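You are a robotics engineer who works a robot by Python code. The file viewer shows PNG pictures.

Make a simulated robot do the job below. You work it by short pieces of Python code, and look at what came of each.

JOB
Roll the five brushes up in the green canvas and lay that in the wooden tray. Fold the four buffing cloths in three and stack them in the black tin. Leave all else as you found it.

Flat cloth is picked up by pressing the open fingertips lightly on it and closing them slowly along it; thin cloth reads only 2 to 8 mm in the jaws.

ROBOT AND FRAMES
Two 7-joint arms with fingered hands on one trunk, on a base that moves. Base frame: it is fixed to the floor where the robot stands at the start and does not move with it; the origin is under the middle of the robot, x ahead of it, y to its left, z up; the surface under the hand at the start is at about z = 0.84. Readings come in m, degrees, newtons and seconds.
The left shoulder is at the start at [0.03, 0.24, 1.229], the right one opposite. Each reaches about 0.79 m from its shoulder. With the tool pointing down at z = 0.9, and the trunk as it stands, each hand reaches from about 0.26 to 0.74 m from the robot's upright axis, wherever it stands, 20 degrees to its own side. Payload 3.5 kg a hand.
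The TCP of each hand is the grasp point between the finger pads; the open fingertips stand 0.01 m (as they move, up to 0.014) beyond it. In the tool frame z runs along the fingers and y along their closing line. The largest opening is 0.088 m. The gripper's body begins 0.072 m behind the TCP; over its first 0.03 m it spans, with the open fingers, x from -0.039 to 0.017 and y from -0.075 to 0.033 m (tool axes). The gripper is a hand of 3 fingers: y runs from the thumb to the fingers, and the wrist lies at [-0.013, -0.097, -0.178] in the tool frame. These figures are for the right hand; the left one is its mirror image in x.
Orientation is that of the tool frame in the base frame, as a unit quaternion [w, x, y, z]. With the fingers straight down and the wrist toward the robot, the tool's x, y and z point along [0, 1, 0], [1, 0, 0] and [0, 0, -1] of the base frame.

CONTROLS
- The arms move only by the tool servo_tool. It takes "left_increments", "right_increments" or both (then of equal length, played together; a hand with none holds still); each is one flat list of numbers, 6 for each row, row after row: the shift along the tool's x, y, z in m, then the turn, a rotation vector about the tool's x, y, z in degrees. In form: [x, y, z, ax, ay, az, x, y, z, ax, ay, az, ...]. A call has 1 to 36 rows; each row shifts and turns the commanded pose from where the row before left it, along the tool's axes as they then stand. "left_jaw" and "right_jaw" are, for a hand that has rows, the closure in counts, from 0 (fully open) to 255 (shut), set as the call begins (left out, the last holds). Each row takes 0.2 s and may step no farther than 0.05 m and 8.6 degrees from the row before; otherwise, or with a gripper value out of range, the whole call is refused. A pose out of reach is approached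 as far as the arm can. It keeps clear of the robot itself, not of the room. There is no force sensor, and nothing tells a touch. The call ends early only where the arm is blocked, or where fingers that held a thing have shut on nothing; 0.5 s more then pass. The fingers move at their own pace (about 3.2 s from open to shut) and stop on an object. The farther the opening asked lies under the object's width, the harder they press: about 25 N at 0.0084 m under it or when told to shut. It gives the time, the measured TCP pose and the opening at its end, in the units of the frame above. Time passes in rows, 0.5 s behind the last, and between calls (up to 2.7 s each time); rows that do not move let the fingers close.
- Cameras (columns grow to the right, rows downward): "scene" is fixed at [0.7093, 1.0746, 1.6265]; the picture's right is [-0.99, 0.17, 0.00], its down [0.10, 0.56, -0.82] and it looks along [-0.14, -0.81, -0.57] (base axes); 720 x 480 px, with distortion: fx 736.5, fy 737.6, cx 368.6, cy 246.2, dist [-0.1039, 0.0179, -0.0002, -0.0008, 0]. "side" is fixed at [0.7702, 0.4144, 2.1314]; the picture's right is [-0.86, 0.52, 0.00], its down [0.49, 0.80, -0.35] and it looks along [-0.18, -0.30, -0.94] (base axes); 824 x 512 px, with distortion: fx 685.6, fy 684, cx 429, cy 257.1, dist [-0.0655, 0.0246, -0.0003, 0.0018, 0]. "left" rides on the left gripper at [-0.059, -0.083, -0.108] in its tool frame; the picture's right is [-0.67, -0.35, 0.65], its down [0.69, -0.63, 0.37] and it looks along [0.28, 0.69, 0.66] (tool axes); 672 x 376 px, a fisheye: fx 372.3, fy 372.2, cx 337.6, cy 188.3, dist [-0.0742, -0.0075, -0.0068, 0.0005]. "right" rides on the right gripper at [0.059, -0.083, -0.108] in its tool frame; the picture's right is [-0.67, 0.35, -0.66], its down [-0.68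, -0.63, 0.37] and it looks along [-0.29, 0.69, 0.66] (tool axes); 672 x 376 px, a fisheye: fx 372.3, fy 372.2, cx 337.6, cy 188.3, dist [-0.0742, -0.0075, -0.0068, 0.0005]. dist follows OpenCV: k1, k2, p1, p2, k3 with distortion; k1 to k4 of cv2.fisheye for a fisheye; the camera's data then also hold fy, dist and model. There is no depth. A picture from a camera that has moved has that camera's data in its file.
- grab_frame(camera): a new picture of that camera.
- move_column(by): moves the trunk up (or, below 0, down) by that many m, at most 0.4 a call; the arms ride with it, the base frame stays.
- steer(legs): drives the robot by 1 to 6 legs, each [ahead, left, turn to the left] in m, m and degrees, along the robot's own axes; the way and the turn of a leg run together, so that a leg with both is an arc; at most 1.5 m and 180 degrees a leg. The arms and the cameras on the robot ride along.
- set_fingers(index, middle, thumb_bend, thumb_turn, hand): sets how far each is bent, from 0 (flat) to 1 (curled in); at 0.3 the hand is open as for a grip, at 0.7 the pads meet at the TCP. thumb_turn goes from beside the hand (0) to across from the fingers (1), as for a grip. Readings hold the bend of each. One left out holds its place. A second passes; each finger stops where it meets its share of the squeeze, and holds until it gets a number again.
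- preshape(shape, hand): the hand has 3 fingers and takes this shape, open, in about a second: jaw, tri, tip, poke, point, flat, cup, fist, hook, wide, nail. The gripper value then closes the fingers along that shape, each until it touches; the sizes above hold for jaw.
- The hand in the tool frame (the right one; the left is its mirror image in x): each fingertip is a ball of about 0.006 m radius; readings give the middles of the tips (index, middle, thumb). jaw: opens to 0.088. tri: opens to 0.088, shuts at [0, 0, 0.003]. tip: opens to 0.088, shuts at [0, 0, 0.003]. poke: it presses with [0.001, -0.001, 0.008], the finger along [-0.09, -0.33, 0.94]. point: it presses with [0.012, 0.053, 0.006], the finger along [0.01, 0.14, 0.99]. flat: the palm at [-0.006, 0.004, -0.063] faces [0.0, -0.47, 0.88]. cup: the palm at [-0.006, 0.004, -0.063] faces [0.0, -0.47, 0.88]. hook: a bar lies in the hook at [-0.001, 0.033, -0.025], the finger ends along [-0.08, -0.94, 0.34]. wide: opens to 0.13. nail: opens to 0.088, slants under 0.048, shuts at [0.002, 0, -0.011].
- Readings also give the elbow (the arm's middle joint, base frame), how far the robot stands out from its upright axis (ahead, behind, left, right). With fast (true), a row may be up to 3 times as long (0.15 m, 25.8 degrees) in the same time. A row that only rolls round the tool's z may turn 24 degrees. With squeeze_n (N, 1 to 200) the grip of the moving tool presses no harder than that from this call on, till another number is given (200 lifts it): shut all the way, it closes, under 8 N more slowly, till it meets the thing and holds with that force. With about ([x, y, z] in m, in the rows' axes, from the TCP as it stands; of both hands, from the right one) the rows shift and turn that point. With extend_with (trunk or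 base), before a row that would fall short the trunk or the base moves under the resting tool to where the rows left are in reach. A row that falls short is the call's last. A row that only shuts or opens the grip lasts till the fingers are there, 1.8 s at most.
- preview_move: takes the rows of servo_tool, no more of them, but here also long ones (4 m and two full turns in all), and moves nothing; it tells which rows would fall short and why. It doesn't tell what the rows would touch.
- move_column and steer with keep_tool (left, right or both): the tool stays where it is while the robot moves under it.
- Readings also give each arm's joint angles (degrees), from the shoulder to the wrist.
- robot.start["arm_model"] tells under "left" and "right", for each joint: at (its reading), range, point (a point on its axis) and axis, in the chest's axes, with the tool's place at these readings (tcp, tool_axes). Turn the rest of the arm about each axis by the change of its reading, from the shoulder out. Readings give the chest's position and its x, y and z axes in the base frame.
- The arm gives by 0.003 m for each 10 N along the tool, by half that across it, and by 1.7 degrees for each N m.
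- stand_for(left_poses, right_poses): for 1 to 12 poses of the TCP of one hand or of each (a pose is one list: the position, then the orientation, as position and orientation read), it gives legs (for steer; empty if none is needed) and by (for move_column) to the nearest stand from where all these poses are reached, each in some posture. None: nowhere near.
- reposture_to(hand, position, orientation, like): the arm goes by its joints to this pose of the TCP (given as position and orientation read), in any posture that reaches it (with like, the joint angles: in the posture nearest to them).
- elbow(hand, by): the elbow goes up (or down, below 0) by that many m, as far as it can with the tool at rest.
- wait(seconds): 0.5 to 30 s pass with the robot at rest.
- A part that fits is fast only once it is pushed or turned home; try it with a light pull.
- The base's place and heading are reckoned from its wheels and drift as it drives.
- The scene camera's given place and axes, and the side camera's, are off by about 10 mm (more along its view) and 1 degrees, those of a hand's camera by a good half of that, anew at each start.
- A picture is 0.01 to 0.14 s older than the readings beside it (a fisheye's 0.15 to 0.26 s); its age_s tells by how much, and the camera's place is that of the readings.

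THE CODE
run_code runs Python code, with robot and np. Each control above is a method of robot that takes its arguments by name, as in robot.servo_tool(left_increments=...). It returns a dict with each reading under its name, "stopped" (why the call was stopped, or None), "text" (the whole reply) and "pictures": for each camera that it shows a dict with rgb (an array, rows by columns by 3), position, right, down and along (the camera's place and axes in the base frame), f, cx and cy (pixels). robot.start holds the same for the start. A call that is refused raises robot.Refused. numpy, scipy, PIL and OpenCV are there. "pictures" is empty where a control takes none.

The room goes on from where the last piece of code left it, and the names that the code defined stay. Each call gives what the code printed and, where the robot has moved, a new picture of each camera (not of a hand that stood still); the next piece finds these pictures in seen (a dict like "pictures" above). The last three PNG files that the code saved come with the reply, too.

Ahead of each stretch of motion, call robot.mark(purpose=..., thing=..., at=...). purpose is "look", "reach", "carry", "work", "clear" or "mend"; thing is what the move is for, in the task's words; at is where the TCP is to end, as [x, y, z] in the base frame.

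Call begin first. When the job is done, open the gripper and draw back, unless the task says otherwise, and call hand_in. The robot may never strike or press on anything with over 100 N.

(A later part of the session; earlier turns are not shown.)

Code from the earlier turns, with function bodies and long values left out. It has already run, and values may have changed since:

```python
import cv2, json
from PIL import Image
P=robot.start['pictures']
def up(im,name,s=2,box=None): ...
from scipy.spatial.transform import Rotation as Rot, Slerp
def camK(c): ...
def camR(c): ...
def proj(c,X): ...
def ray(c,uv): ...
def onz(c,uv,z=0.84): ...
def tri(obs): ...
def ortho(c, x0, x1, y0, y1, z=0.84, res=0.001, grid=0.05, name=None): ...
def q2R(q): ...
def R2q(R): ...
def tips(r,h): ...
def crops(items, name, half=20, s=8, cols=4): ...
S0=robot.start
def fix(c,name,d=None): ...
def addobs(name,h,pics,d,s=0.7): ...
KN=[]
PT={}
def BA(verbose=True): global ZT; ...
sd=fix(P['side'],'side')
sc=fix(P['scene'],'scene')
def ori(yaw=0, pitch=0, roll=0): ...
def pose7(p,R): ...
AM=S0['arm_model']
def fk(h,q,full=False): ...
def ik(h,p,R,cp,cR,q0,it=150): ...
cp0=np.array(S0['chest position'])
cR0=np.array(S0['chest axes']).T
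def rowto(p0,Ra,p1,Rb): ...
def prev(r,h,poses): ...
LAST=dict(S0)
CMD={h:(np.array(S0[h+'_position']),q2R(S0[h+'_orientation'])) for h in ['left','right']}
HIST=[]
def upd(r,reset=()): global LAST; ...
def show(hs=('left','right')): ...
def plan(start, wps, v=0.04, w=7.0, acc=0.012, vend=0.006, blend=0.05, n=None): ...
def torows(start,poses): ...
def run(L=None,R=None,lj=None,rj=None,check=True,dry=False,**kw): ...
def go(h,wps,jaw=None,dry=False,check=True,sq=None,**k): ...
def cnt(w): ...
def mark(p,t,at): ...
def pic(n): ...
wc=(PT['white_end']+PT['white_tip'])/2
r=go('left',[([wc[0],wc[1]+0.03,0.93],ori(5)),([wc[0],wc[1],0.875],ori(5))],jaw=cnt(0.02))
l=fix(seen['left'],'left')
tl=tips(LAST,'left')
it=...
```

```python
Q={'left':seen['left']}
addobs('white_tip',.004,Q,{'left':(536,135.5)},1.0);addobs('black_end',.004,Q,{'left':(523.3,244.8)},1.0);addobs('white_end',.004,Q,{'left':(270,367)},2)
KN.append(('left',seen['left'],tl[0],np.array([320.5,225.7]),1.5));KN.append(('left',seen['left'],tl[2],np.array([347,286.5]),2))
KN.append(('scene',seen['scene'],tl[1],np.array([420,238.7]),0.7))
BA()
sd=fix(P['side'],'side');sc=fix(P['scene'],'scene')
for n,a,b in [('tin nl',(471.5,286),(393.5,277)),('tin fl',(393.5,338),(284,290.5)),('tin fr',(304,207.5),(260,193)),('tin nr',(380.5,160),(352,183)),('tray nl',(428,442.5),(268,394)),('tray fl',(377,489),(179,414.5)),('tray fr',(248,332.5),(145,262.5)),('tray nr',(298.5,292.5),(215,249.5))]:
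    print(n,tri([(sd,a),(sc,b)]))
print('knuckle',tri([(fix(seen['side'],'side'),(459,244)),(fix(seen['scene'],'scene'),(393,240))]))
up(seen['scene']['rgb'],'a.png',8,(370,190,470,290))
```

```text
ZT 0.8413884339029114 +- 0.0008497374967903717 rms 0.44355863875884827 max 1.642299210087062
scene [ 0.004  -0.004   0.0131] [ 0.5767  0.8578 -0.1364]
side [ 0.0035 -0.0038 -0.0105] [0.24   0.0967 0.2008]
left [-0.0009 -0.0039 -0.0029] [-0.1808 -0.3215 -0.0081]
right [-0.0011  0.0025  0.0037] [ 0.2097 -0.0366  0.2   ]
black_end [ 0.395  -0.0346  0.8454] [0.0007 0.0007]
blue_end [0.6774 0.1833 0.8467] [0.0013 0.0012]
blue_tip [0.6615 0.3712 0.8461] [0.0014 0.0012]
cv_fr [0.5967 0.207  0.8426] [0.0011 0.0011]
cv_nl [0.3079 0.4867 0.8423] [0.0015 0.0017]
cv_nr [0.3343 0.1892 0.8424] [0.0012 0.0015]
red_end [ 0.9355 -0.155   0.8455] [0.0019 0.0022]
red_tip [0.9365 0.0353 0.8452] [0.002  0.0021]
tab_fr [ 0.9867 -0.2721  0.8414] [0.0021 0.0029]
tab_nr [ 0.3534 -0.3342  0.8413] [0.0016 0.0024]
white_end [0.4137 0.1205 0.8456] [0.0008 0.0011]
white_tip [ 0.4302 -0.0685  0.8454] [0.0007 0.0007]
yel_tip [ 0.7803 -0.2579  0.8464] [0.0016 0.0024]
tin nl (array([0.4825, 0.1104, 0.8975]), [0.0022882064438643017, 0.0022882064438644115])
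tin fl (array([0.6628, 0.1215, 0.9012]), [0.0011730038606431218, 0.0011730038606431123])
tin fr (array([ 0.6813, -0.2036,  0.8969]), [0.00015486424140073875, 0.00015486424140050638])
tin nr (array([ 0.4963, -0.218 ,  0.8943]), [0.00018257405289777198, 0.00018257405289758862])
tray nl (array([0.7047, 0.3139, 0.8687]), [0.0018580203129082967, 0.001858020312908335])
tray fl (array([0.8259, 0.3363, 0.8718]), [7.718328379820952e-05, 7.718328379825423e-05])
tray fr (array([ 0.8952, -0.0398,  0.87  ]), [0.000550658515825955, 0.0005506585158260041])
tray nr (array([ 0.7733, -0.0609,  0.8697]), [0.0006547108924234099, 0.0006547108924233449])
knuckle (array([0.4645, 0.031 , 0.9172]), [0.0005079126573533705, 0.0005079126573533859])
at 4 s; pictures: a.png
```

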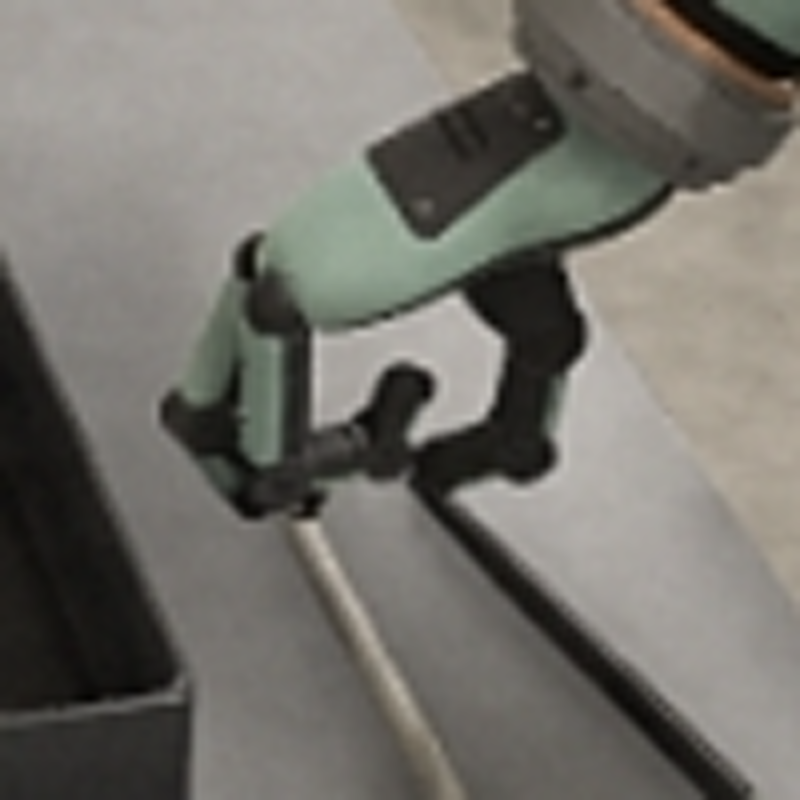

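```python
X,e=tri([(fix(seen['left'],'left'),(362,324)),(fix(seen['scene'],'scene'),(436,247))]);print(X,e,q2R(LAST['left_orientation']).T@(X-LAST['left_position']))
wc=(PT['white_end']+PT['white_tip'])/2;print(wc)
# command offset: measured minus commanded
g=np.array([wc[0]-0.0005,wc[1]+0.004,0.8365])
r=go('left',[(g,ori(5))],v=0.012,acc=0.004,vend=0.002)
show(['left'])
```

```text
[0.3867 0.0218 0.8885] [0.002669930868039814, 0.002669930868039803] [-0.0003 -0.0344 -0.012 ]
[0.4219 0.026  0.8455]
t 6.0 stopped None base [-0.0007, -0.0007, -0.0] chest [-0.0094, 0.0002, 1.231]
left [0.4201 0.0293 0.8374] err [-1.3301 -0.6785  0.9   ] ang 0.2 w 0.0197 bend [0.71, 0.93, 0.5, 1.0] q [35.4, 19.7, -58.4, 103.4, 36.7, -108.9, 108.5] elb [0.213, 0.299, 0.992]
   tips [[0.4368, 0.0293, 0.8472], [0.4164, 0.0369, 0.8773], [0.4047, 0.0254, 0.848]]
at 6 s; pictures: scene, left, side
```

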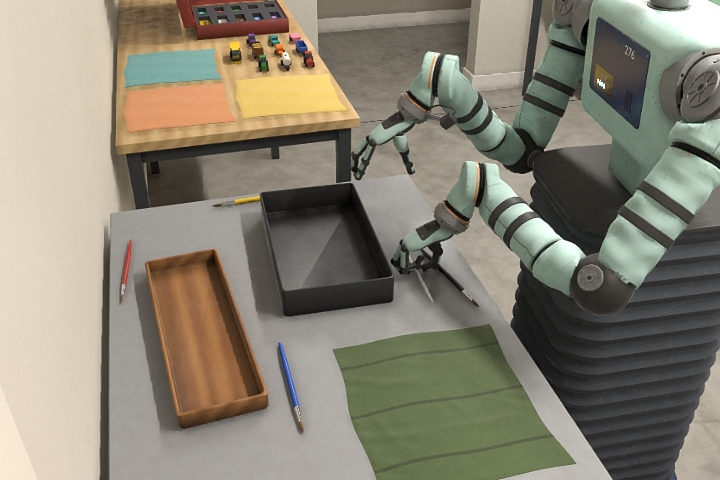

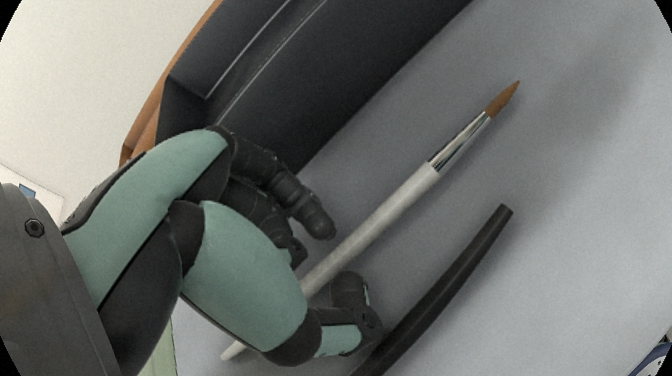

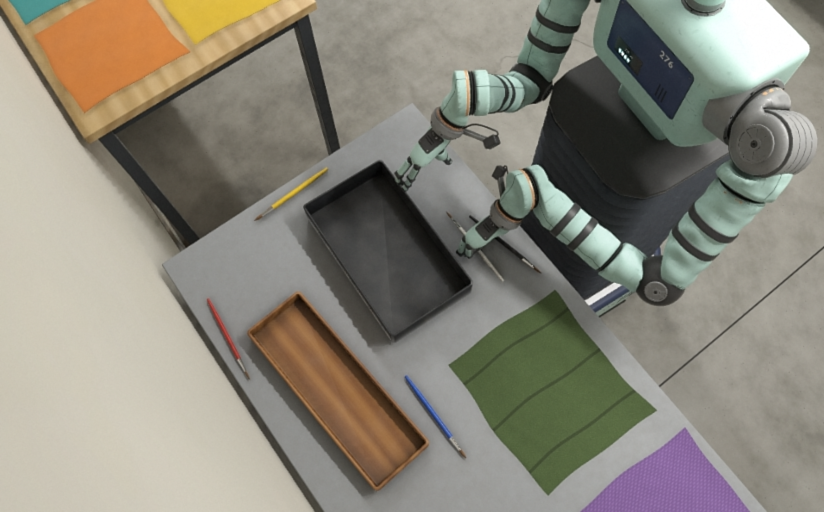

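```python
def hold(h,n=1): return [CMD[h]]*n
def grip(h,jaw,sq=None,n=1):
    kw={} if sq is None else {'squeeze_n':sq}
    return run(L=hold(h,n),lj=jaw,check=False,**kw) if h=='left' else run(R=hold(h,n),rj=jaw,check=False,**kw)
p,R=CMD['left']
r=run(L=[(p+[0.0005,0,-0.002],R)]);show(['left'])
r=grip('left',255,5);show(['left']);print(r['text'][:300])
```

```text
t 6.5 stopped None base [-0.0007, -0.0007, -0.0] chest [-0.0094, 0.0002, 1.231]
left [0.4211 0.0296 0.8359] err [-0.8301 -0.3785  1.4   ] ang 0.2 w 0.0197 bend [0.71, 0.93, 0.5, 1.0] q [35.5, 19.8, -58.5, 103.0, 36.5, -108.4, 108.3] elb [0.213, 0.299, 0.992]
   tips [[0.4377, 0.0295, 0.8457], [0.4173, 0.0371, 0.8758], [0.4057, 0.0257, 0.8465]]
t 8.0 stopped None base [-0.0007, -0.0007, -0.0] chest [-0.0094, 0.0002, 1.231]
left [0.421  0.0295 0.8359] err [-0.9301 -0.4785  1.4   ] ang 0.2 w 0.0036 bend [0.75, 0.96, 0.5, 1.0] q [35.5, 19.8, -58.5, 103.1, 36.5, -108.4, 108.3] elb [0.213, 0.299, 0.992]
   tips [[0.4262, 0.0269, 0.8473], [0.4173, 0.0359, 0.878], [0.4116, 0.0266, 0.8483]]
t: 8.0
left_position: [0.421, 0.0295, 0.8359]
left_orientation: [0.001, 0.676, 0.737, -0.001]
left_grip_width: 0.0036
left_shape: nail
left_bend: [0.75, 0.96, 0.5, 1.0]
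left_fingertips: [[-0.0031, 0.005, -0.0114], [0.0066, -0.0031, -0.0421], [-0.0021, -0.0096, -0.0124]]
left_joint angles: [35.5, 19.
at 8 s; pictures: scene, left, side
```

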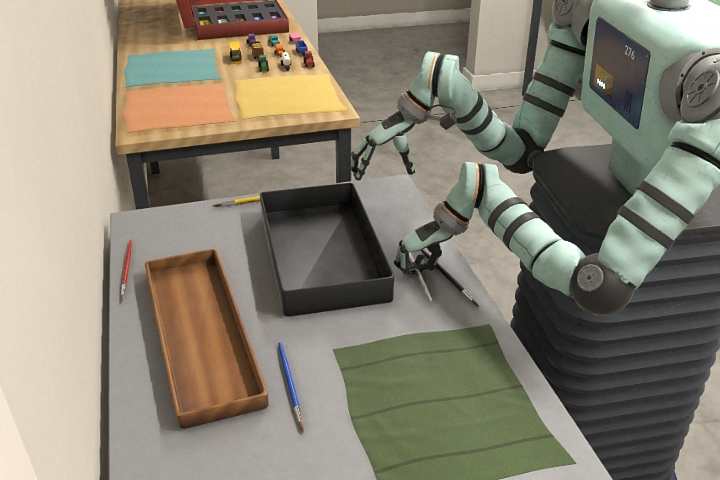

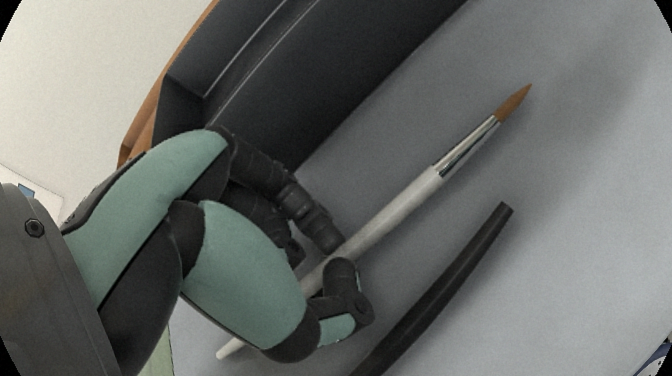

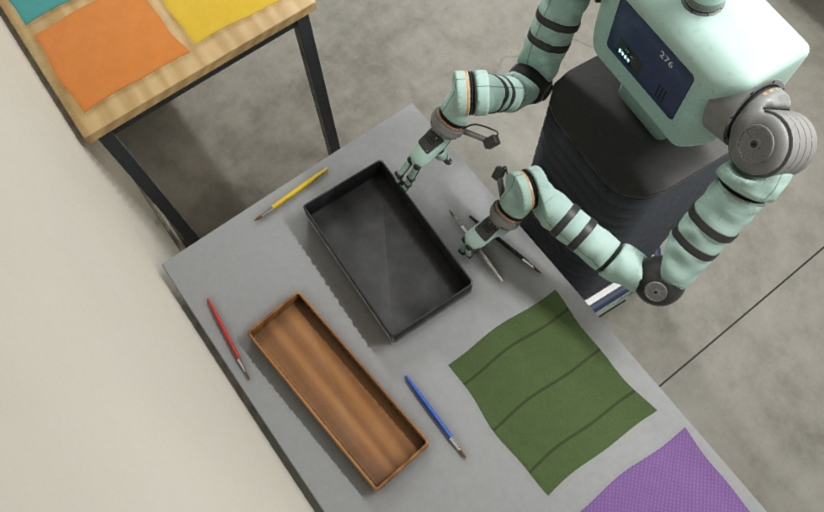

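```python
CV=np.array([0.459,0.344,0]);CY=4.6
ua=np.array([np.cos(np.radians(CY)),np.sin(np.radians(CY)),0]);ub=np.array([-ua[1],ua[0],0])
def cv(a,b,z): return CV+a*ua+b*ub+[0,0,z]
def lift(h,n=3,d=0.008):
    p,R=CMD[h];return [(p+[0,0,d*(i+1)],R) for i in range(n)]
tg=cv(0.085,0.004,0.848)
mark('carry','white brush',tg)
a=lift('left');p,R=a[-1]
a+=plan(a[-1],[(p+[0,0.02,0.04],R),(tg+[0,-0.01,0.045],ori(CY)),(tg,ori(CY))],v=0.035,acc=0.008,vend=0.006)
r=run(L=a);show(['left']);print(len(a))
```

```text
t 12.8 stopped None base [-0.0007, -0.0007, -0.0] chest [-0.0093, 0.0015, 1.2311]
left [0.5423 0.3537 0.8496] err [-1.1054 -1.104   1.6   ] ang 0.0 w 0.0029 bend [0.75, 0.99, 0.5, 1.0] q [31.0, 54.2, -36.5, 86.6, 53.7, -61.3, 56.4] elb [0.178, 0.46, 1.079]
   tips [[0.5486, 0.3507, 0.8599], [0.5389, 0.361, 0.8972], [0.5329, 0.3508, 0.862]]
18
at 13 s; pictures: scene, left, side
```

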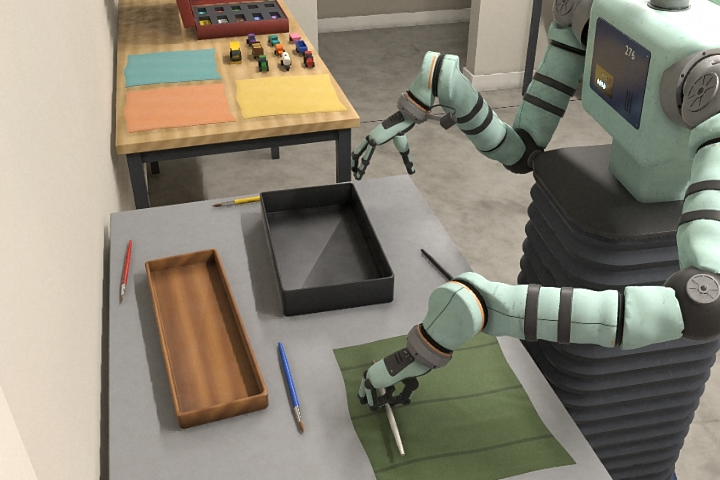

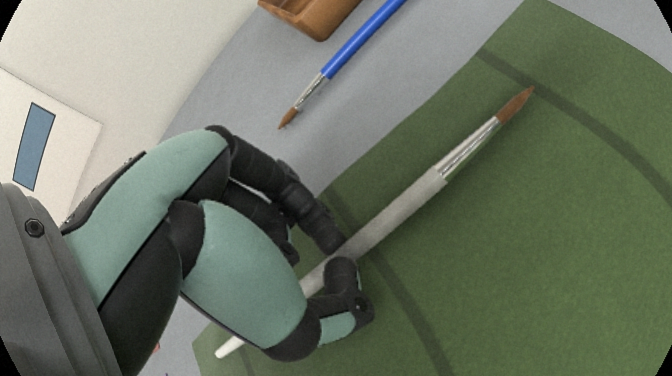

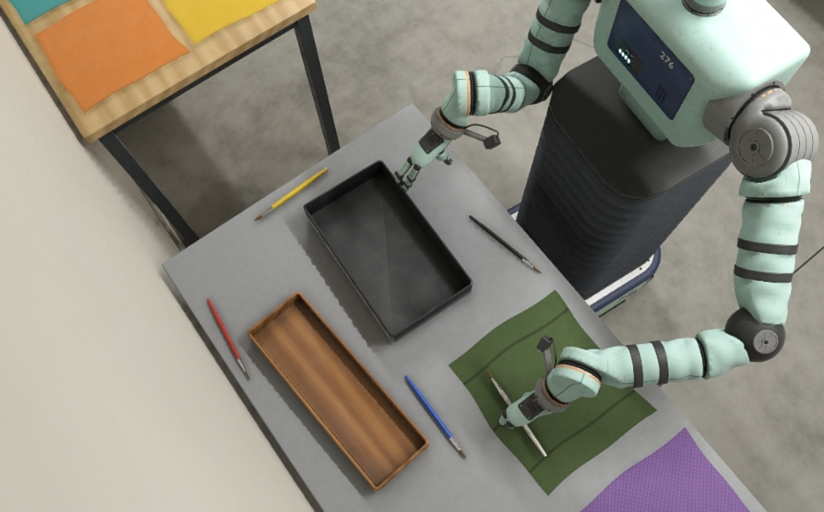

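```python
def S(n): return fix(seen[n],n)
print(tri([(S('left'),(534,87)),(S('side'),(488,371)),(S('scene'),(374.5,360))]))
print(tri([(S('left'),(217,357)),(S('side'),(545.5,455.5)),(S('scene'),(402,454))]))
crops([(S('left'),(534,87),''),(S('side'),(488,371),''),(S('scene'),(374.5,360),''),(S('left'),(217,357),''),(S('side'),(545.5,455.5),''),(S('scene'),(402,454),'')],'a.png',cols=3)
```

```text
(array([0.5403, 0.2578, 0.8589]), [0.002862122026821867, 0.001750595434552372, 0.0014470836101880401])
(array([0.5369, 0.4439, 0.8598]), [0.0006261275225719805, 0.0005136103745418222, 0.000993509871107129])
at 13 s; pictures: a.png
```

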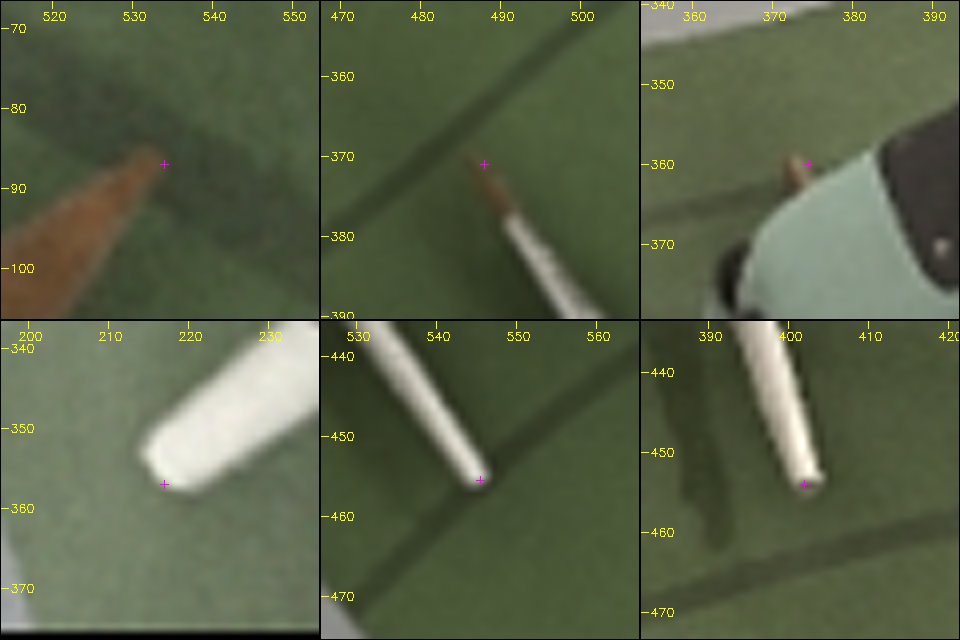

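```python
p,R=CMD['left']
go('left',[(p+[0.003,0,-0.011],ori(CY+2.8))],v=0.008,acc=0.004,vend=0.002)
mark('clear','white brush',CMD['left'][0]+[0,0,0.03])
grip('left',cnt(0.02));show(['left'])
bk=(PT['black_end']+onz(sd,(540.5,272),0.845)[0])/2;print(bk)
mark('reach','black brush',[bk[0],bk[1],0.835])
p,R=CMD['left']
go('left',[(p+[0,0,0.06],R),([bk[0]+0.01,bk[1]+0.03,0.90],ori(17.3)),([bk[0],bk[1]+0.003,0.855],ori(17.3))],v=0.04,acc=0.012,vend=0.005)
show(['left'])
l=S('left');tl=tips(LAST,'left')
ortho(l,0.28,0.48,-0.1,0.2,z=0.845,res=0.0004,grid=0.02,name='a.png')
ortho(S('side'),0.28,0.68,0.15,0.55,z=0.845,res=0.0005,grid=0.05,name='b.png')
```

```text
t 14.9 stopped None base [-0.0007, -0.0007, -0.0] chest [-0.0093, 0.0015, 1.2311]
left [0.5458 0.3539 0.8387] err [-0.6054 -0.904   1.7   ] ang 0.3 w 0.0206 bend [0.71, 0.94, 0.5, 1.0] q [31.1, 52.0, -36.6, 84.4, 50.8, -62.2, 59.5] elb [0.182, 0.452, 1.071]
   tips [[0.5618, 0.3541, 0.8494], [0.5415, 0.3603, 0.8801], [0.5302, 0.35, 0.8495]]
[0.3669 0.0551 0.8452]
t 18.7 stopped None base [-0.0007, -0.0007, -0.0] chest [-0.0095, 0.0002, 1.2301]
left [0.3661 0.0567 0.8568] err [-0.8022 -1.3638  1.8   ] ang 0.3 w 0.0206 bend [0.71, 0.93, 0.5, 1.0] q [27.5, 19.2, -57.0, 115.7, 42.5, -133.2, 128.6] elb [0.175, 0.303, 0.969]
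   tips [[0.3819, 0.0597, 0.8675], [0.3614, 0.0619, 0.8971], [0.3514, 0.0502, 0.8677]]
at 19 s; pictures: scene, left, side, a.png, b.png
```

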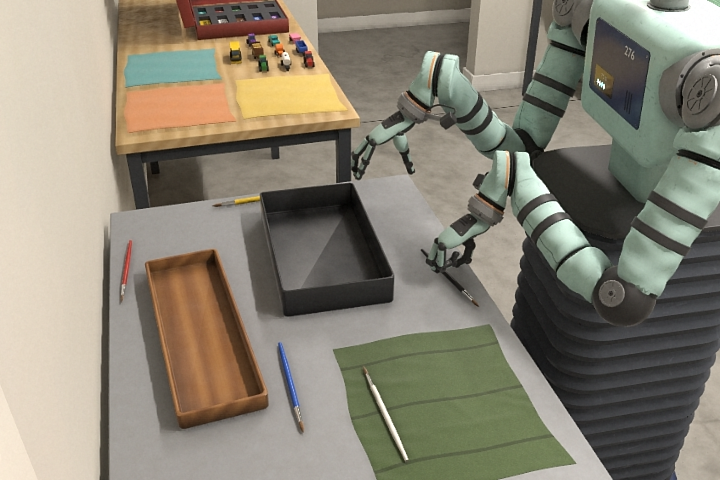

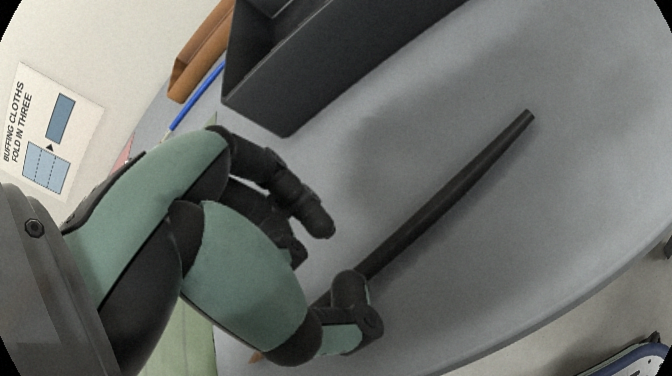

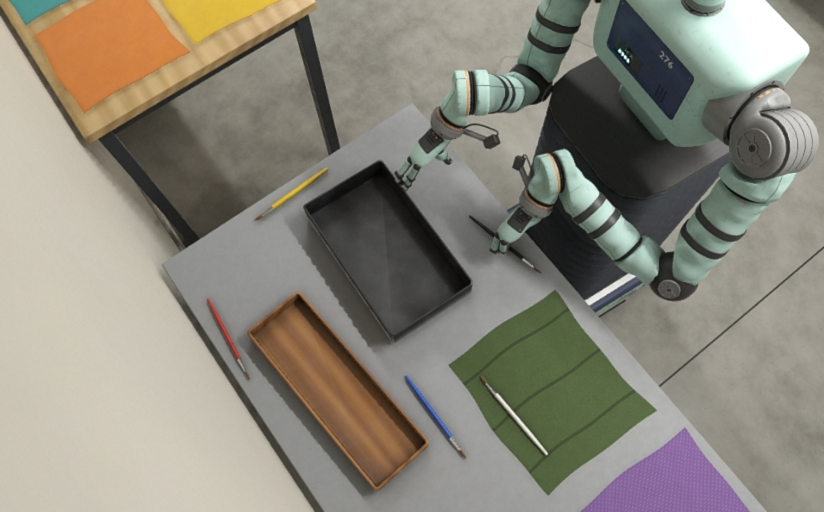

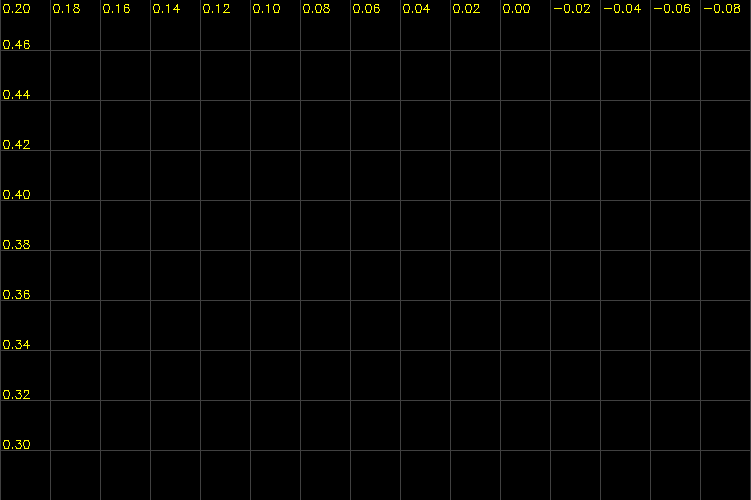

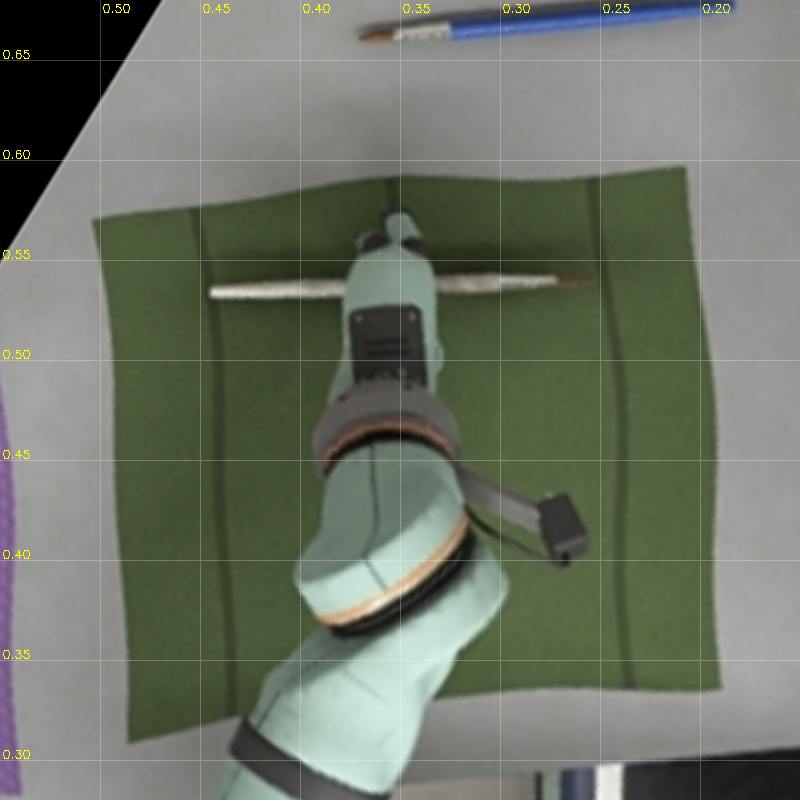

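```python
l=S('left')
def rectify(c,look,fov=40,size=800,name='c.png'):
    d=np.array(look,float);d/=np.linalg.norm(d);rt=np.cross(d,[0,0,1]);rt/=np.linalg.norm(rt);dn=np.cross(d,rt)
    t=np.linspace(-1,1,size)*np.tan(np.radians(fov/2));U,V=np.meshgrid(t,t)
    X=c['position']+d+U.reshape(-1,1)*rt+V.reshape(-1,1)*dn
    uv=proj(c,X).reshape(size,size,2).astype(np.float32)
    Image.fromarray(cv2.remap(np.ascontiguousarray(c['rgb']),uv[...,0],uv[...,1],cv2.INTER_CUBIC)).save(name)
rectify(l,ray(l,(55,140))[0],30)
ortho(l,0.28,0.48,-0.1,0.2,z=0.845,res=0.0004,grid=0.02,name='a.png')
ortho(S('side'),0.28,0.68,0.15,0.55,z=0.845,res=0.0005,grid=0.05,name='b.png')
print(onz(l,[(531,113),(249,362)],0.845))
```

```text
[[ 0.3938 -0.0351  0.845 ]
 [ 0.34    0.1438  0.845 ]]
at 19 s; pictures: c.png, a.png, b.png
```

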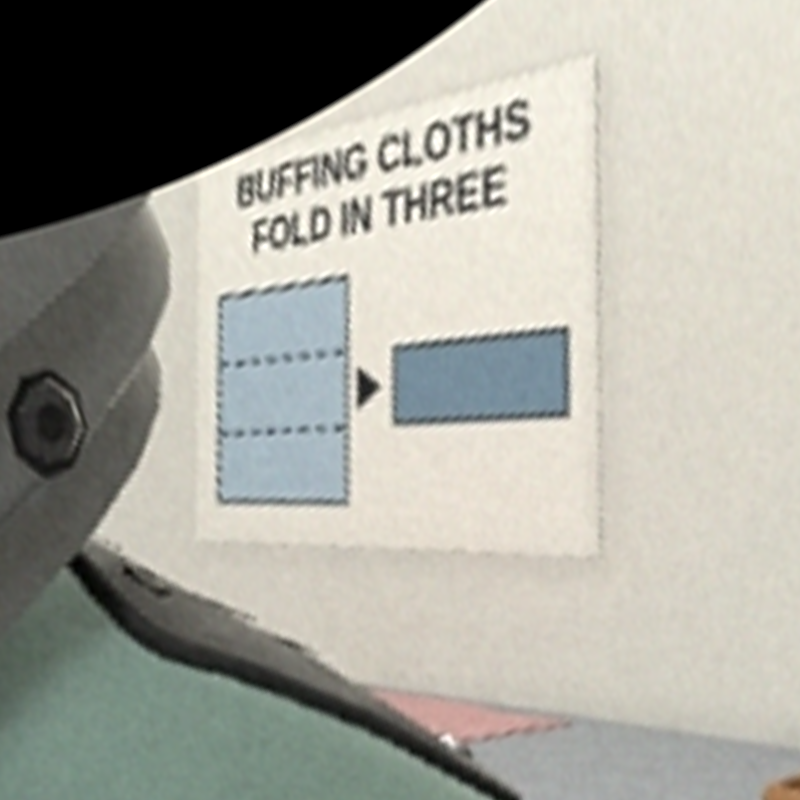

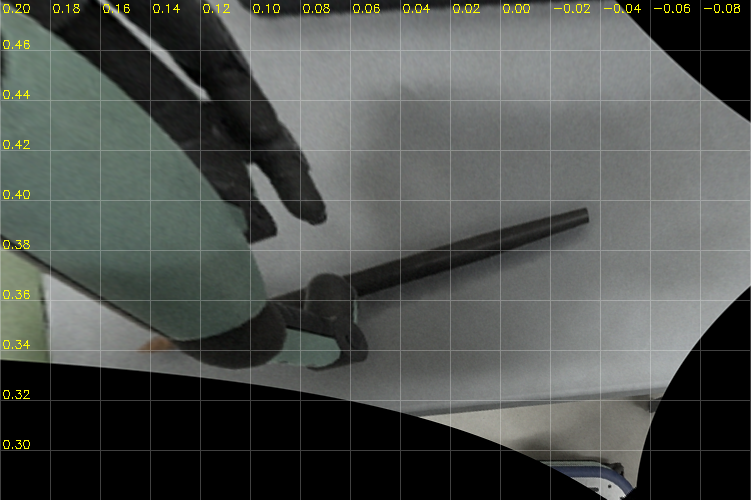

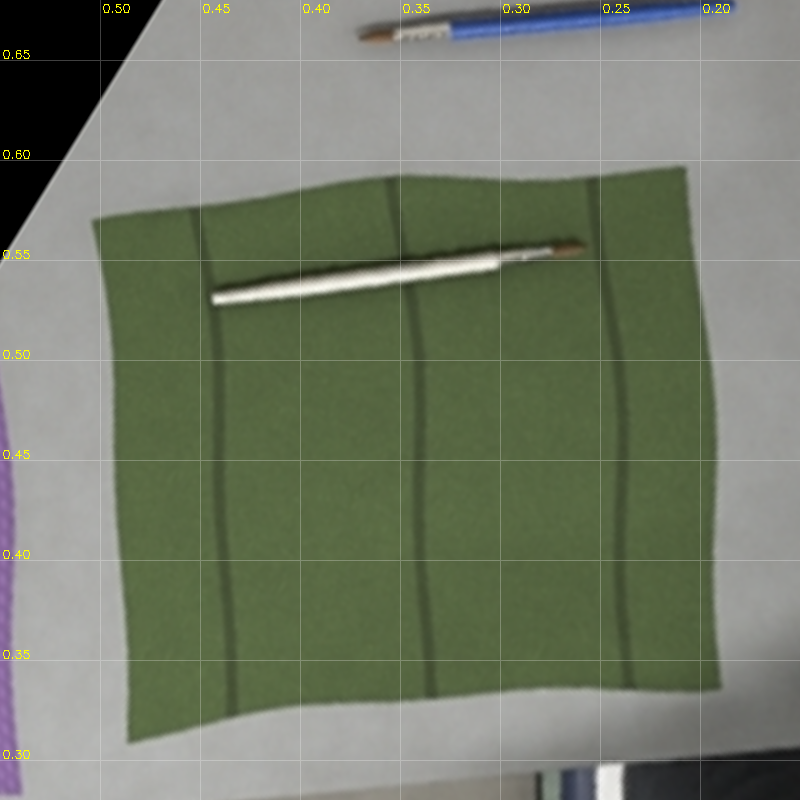

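```python
ZG=0.8345
def pickbrush(h,g,R,name):
    go(h,[(g,R)],v=0.012,acc=0.004,vend=0.002);show([h])
    grip(h,255,5);print('width',LAST[h+'_grip_width'])
    return LAST[h+'_grip_width']
w=pickbrush('left',np.array([0.3672,0.059,ZG]),ori(17.0),'black')
tg=cv(0.072,0.004,0.846)
mark('carry','black brush',tg)
a=lift('left');p,R=a[-1]
a+=plan(a[-1],[(p+[0.005,0.02,0.04],R),(tg+[-0.005,-0.01,0.045],ori(6)),(tg,ori(6))],v=0.035,acc=0.008,vend=0.004)
r=run(L=a);show(['left'])
```

```text
t 19.9 stopped None base [-0.0007, -0.0007, -0.0] chest [-0.0094, 0.0003, 1.2301]
left [0.3666 0.0579 0.8363] err [-0.6 -1.1  1.8] ang 0.2 w 0.0206 bend [0.71, 0.93, 0.5, 1.0] q [28.1, 20.8, -59.8, 113.1, 39.6, -127.1, 127.7] elb [0.177, 0.311, 0.972]
   tips [[0.3824, 0.0607, 0.847], [0.3619, 0.063, 0.8766], [0.3518, 0.0515, 0.8471]]
width 0.004
t 26.0 stopped None base [-0.0007, -0.0007, -0.0] chest [-0.0091, 0.0016, 1.2303]
left [0.5298 0.3528 0.8475] err [-0.6473 -0.9614  1.5   ] ang 0.4 w 0.0032 bend [0.75, 0.99, 0.5, 1.0] q [29.9, 56.2, -38.2, 90.2, 51.7, -61.9, 62.3] elb [0.171, 0.467, 1.082]
   tips [[0.5356, 0.3507, 0.8579], [0.5271, 0.3589, 0.8958], [0.5197, 0.3495, 0.8597]]
at 26 s; pictures: scene, left, side
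```

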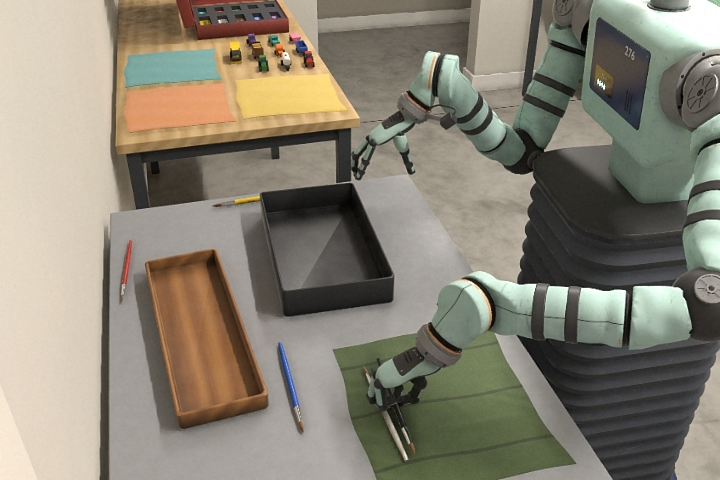

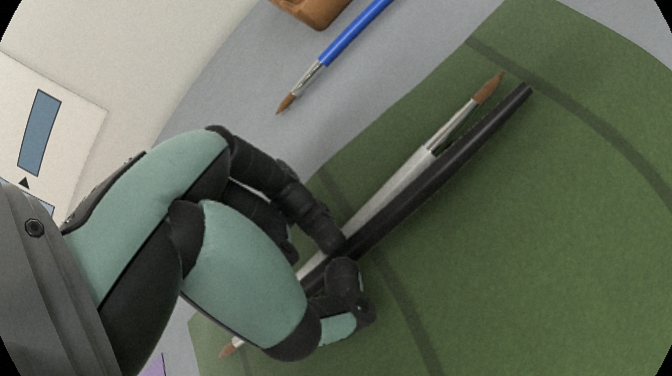

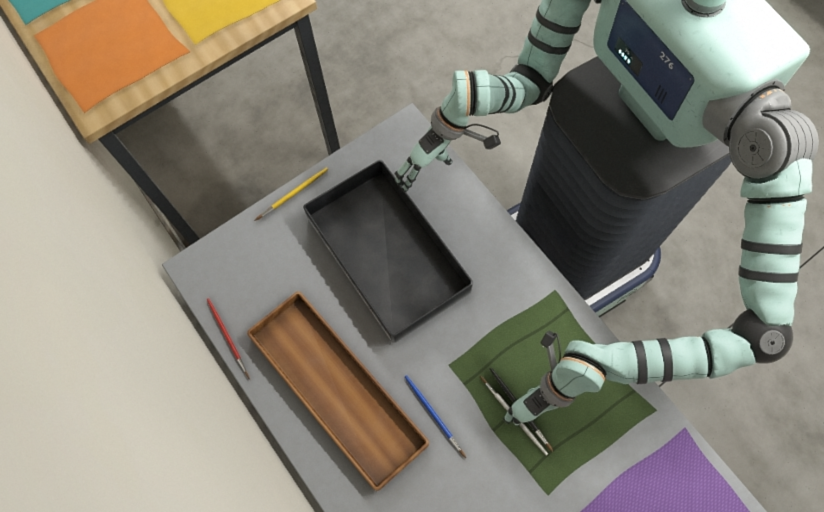

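```python
# use the earlier hover over the white brush (same finger pose)
H=[r for r in HIST if r.get('pictures') and abs(r['t']-4.4)<0.05][0]
a,b=fix(H['pictures']['side'],'side'),fix(H['pictures']['scene'],'scene')
Rt=q2R(H['left_orientation']);pt=np.array(H['left_position'])
for n,u,v in [('idx pip',(459,244.5),(392.8,241.3)),('mid pip',(467,247),(402.5,251)),('idx mcp',(462.5,228),(402,222)),('mid mcp',(468,237.5),(404.5,227.5))]:
    X,e=tri([(a,u),(b,v)]);print(n,Rt.T@(X-pt),e)
ortho(sd,0.6,0.8,0.15,0.4,z=0.845,res=0.0003,grid=0.02,name='a.png')
print(onz(sc,[(268.5,407),(183,427.5)],0.84))
```

```text
Traceback (most recent call last):
  File "code18", line 3, in <module>
    H=[r for r in HIST if r.get('pictures') and abs(r['t']-4.4)<0.05][0]
      ~~~~~~~~~~~~~~~~~~~~~~~~~~~~~~~~~~~~~~~~~~~~~~~~~~~~~~~~~~~~~~~^^^
IndexError: list index out of range
at 26 s; pictures: none, as the robot has not moved
```

```python
print([(r['t'],list(r.get('pictures',{}).keys())) for r in HIST])
H=[r for r in HIST if abs(r['t']-4.4)<0.1][0]
a,b=sd,sc
Rt=q2R(H['left_orientation']);pt=np.array(H['left_position'])
for n,u,v in [('idx pip',(459,244.5),(392.8,241.3)),('mid pip',(467,247),(402.5,251)),('idx mcp',(462.5,228),(402,222)),('mid mcp',(468,237.5),(404.5,227.5))]:
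    X,e=tri([(a,u),(b,v)]);print(n,Rt.T@(X-pt),e)
ortho(sd,0.6,0.8,0.15,0.4,z=0.845,res=0.0003,grid=0.02,name='a.png')
print(onz(sc,[(268.5,407),(183,427.5)],0.84))
```

```text
[(0.9, []), (4.4, []), (6.0, []), (6.5, []), (8.0, []), (12.8, []), (13.7, []), (14.9, []), (18.7, []), (19.9, []), (21.4, []), (26.0, [])]
idx pip [ 0.0022  0.0439 -0.0382] [0.0006940970879249849, 0.000694097087925008]
mid pip [ 0.0106  0.0291 -0.0207] [7.306251049386241e-06, 7.306251049336702e-06]
idx mcp [-0.013   0.0245 -0.065 ] [0.00023368128821422046, 0.00023368128821408185]
mid mcp [ 0.0097  0.0281 -0.0683] [0.0010284835656075649, 0.0010284835656075044]
[[0.704  0.3111 0.84  ]
 [0.8249 0.3311 0.84  ]]
at 26 s; pictures: a.png
```

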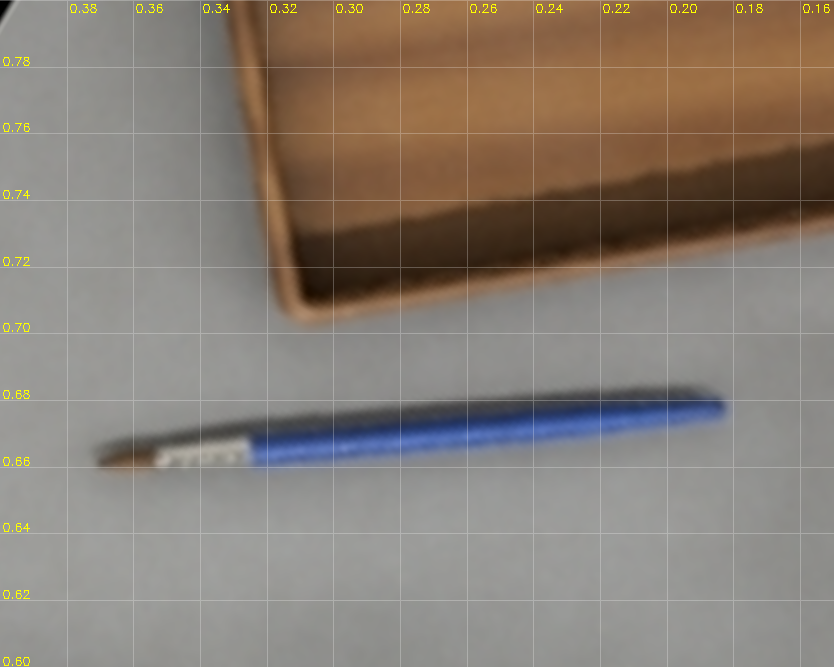

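```python
def handcam(r,h):
    c0=P[h];Ra=q2R(S0[h+'_orientation']);pa=np.array(S0[h+'_position']);Rb=q2R(r[h+'_orientation']);pb=np.array(r[h+'_position'])
    M=Rb@Ra.T;c=dict(c0);c['position']=pb+M@(c0['position']-pa)
    for k in ['right','down','along']: c[k]=M@c0[k]
    return c
Ht={round(r['t'],1):r for r in HIST}
hc=lambda t:fix(handcam(Ht[t],'left'),'left')
print('BR',tri([(hc(12.8),(103,125)),(hc(26.0),(108.5,110)),(hc(18.7),(105,108))]))
print('TR',tri([(fix(P['left'],'left'),(47.5,72.5)),(hc(18.7),(21.5,62))]))
print('strip TR',tri([(fix(P['left'],'left'),(108.3,119)),(hc(18.7),(59,92.5)),(hc(12.8),(31.5,101.5)),(hc(26.0),(37.5,89))]))
print('strip BR',tri([(fix(P['left'],'left'),(130.7,130.3)),(hc(18.7),(75.5,99)),(hc(12.8),(55.5,111)),(hc(26.0),(61,98))]))
th=np.radians(5.6);ut=np.array([np.cos(th),np.sin(th),0]);vt=np.array([-ut[1],ut[0],0])
print('table near/far',PT['tab_nr']@ut,PT['tab_fr']@ut,'red',(PT['red_end']+PT['red_tip'])/2@ut)
up(P['side']['rgb'],'a.png',4,(60,100,300,400))
```

```text
BR (array([0.9085, 0.6056, 0.93  ]), [0.0013460745906799176, 0.001370227610117242, 0.0005051877959195911])
TR (array([0.9244, 0.6196, 1.2251]), [0.0054829752763992596, 0.005482975276399019])
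strip TR (array([0.9093, 0.6323, 1.066 ]), [0.0006323688107978719, 0.0010294854421119474, 0.001017804227538194, 0.0002814416272335898])
strip BR (array([0.917 , 0.6334, 1.0155]), [0.0032618545228956003, 0.0018882007030315805, 0.002315374308888619, 0.0022302283091179807])
table near/far 0.3190549478076743 0.9554108388596987 red 0.9256771804328844
at 26 s; pictures: a.png
```

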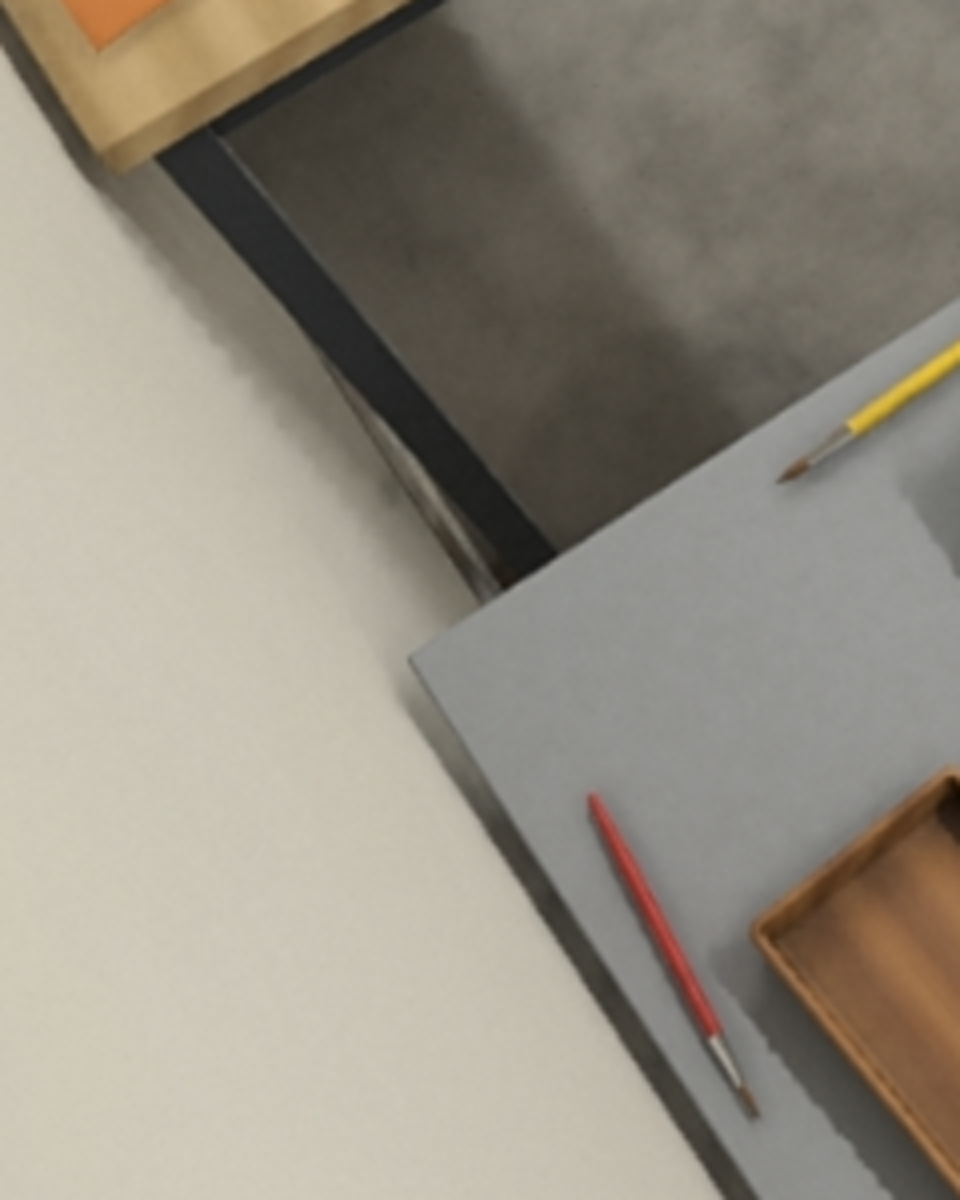

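```python
p,R=CMD['left']
run(L=[(p+[0.0015,0,-0.0025],R)])
mark('clear','black brush',CMD['left'][0]+[0,0,0.03])
grip('left',cnt(0.02))
bl=(PT['blue_end']+PT['blue_tip'])/2
mark('reach','blue brush',[bl[0],bl[1],0.85])
p,R=CMD['left']
go('left',[(p+[0,0,0.06],R),([bl[0]-0.02,bl[1]+0.005,0.925],ori(4.8,5))],v=0.035,acc=0.012,vend=0.006)
upd(robot.preshape(shape='jaw',hand='left'))
run(L=plan(CMD['left'],[([bl[0],bl[1],0.905],ori(4.8,5)),([bl[0]+0.001,bl[1],0.885],ori(4.8,5))],v=0.006,acc=0.004,vend=0.003),lj=cnt(0.02))
show(['left']);print(LAST['left_fingertips'])
```

```text
t 32.8 stopped None base [-0.0007, -0.0007, -0.0] chest [-0.0084, 0.001, 1.2303]
left [0.6693 0.2759 0.8866] err [-1.1556 -1.3041  1.6   ] ang 0.4 w 0.0189 bend [0.61, 0.61, 0.61, 1.0] q [53.2, 36.4, -41.9, 58.1, 49.8, -58.1, 51.8] elb [0.282, 0.362, 1.095]
   tips [[0.6849, 0.2725, 0.8843], [0.6849, 0.2871, 0.8847], [0.6534, 0.274, 0.8822]]
[[-0.0047, 0.015, 0.0035], [0.0098, 0.0163, 0.0033], [-0.0006, -0.0163, 0.0031]]
at 33 s; pictures: scene, left, side
```

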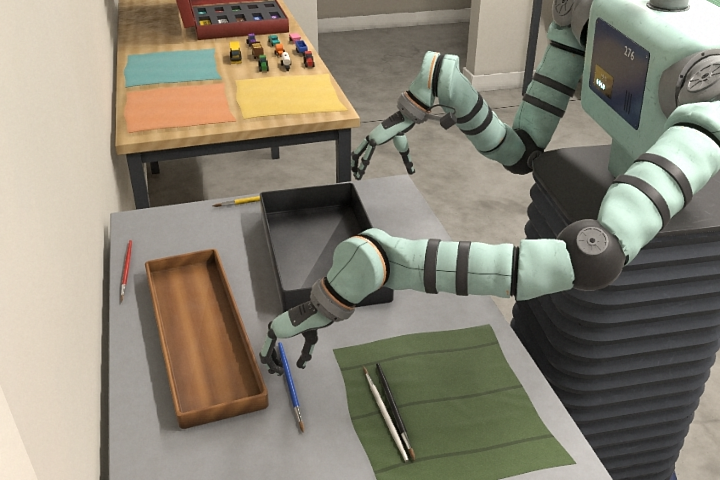

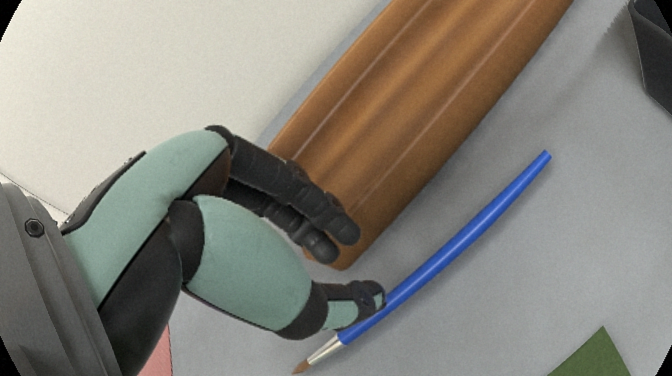

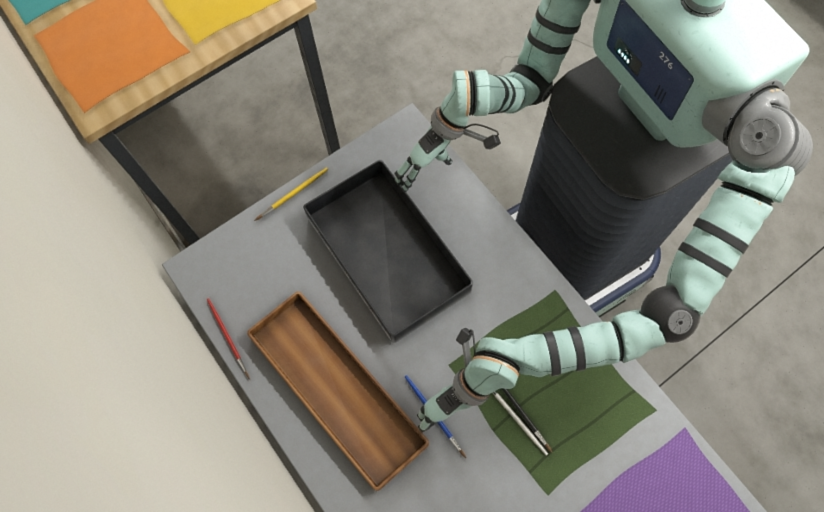

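```python
SEEN=[dict(seen)]
l=S('left');print(onz(l,[(548,153),(292,373)],0.846))
Rt=q2R(LAST['left_orientation']);pt=np.array(LAST['left_position'])
it=[]
for cn in ['scene','side']:
    c=S(cn);X=np.array([[0.01,y,z] for y in (0.03,0.04,0.05) for z in(-0.02,-0.035,-0.05)])@Rt.T+pt
    it.append((c,proj(c,X).mean(0),cn,np.r_[proj(c,X),proj(c,tips(LAST,'left'))]))
crops(it,'a.png',half=30,s=12,cols=2)
print(tri([(S('scene'),(261,357)),(S('side'),(422,429))]))
```

```text
[[0.6756 0.1826 0.846 ]
 [0.6595 0.3651 0.846 ]]
(array([0.7067, 0.2931, 0.9212]), [0.0007457235415498635, 0.0007457235415501386])
at 33 s; pictures: a.png
```

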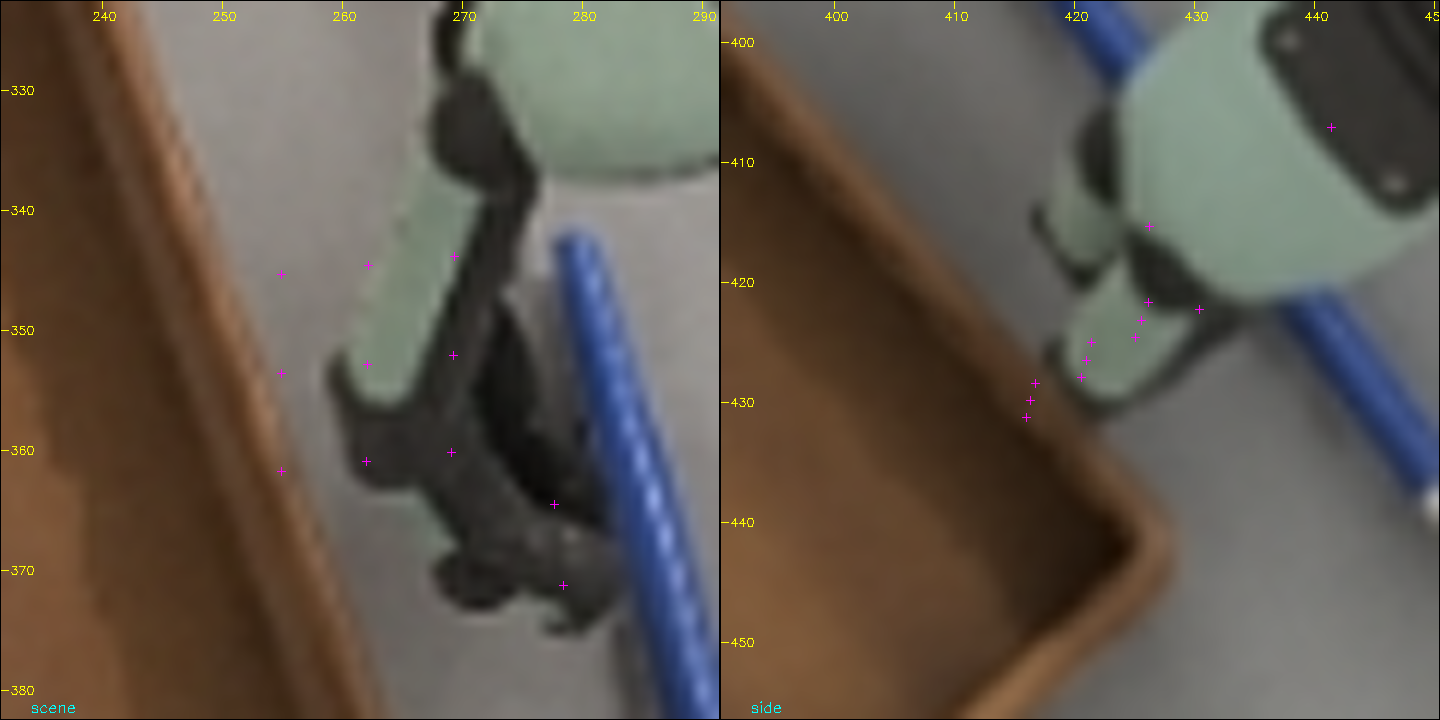

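```python
w=pickbrush('left',np.array([0.6685,0.2735,0.8478]),ori(4.8,4),'blue');show(['left'])
```

```text
t 34.3 stopped None base [-0.0007, -0.0007, -0.0] chest [-0.0094, 0.0006, 1.2304]
left [0.6679 0.2721 0.8515] err [-0.6 -1.4  3.7] ang 0.3 w 0.0189 bend [0.61, 0.61, 0.61, 1.0] q [52.9, 32.7, -43.1, 51.0, 47.5, -52.2, 49.1] elb [0.284, 0.345, 1.085]
   tips [[0.6835, 0.2687, 0.8491], [0.6835, 0.2833, 0.8494], [0.652, 0.2702, 0.8472]]
width 0.0
t 36.0 stopped None base [-0.0007, -0.0007, -0.0] chest [-0.009, 0.0006, 1.2303]
left [0.6686 0.2721 0.8519] err [ 0.1 -1.4  4.1] ang 0.4 w 0.0 bend [0.66, 0.7, 0.69, 1.0] q [52.9, 32.7, -43.0, 51.1, 47.3, -52.2, 49.3] elb [0.284, 0.345, 1.085]
   tips [[0.6737, 0.2675, 0.8485], [0.6748, 0.2818, 0.8493], [0.6585, 0.2711, 0.848]]
at 36 s; pictures: scene, left, side
```

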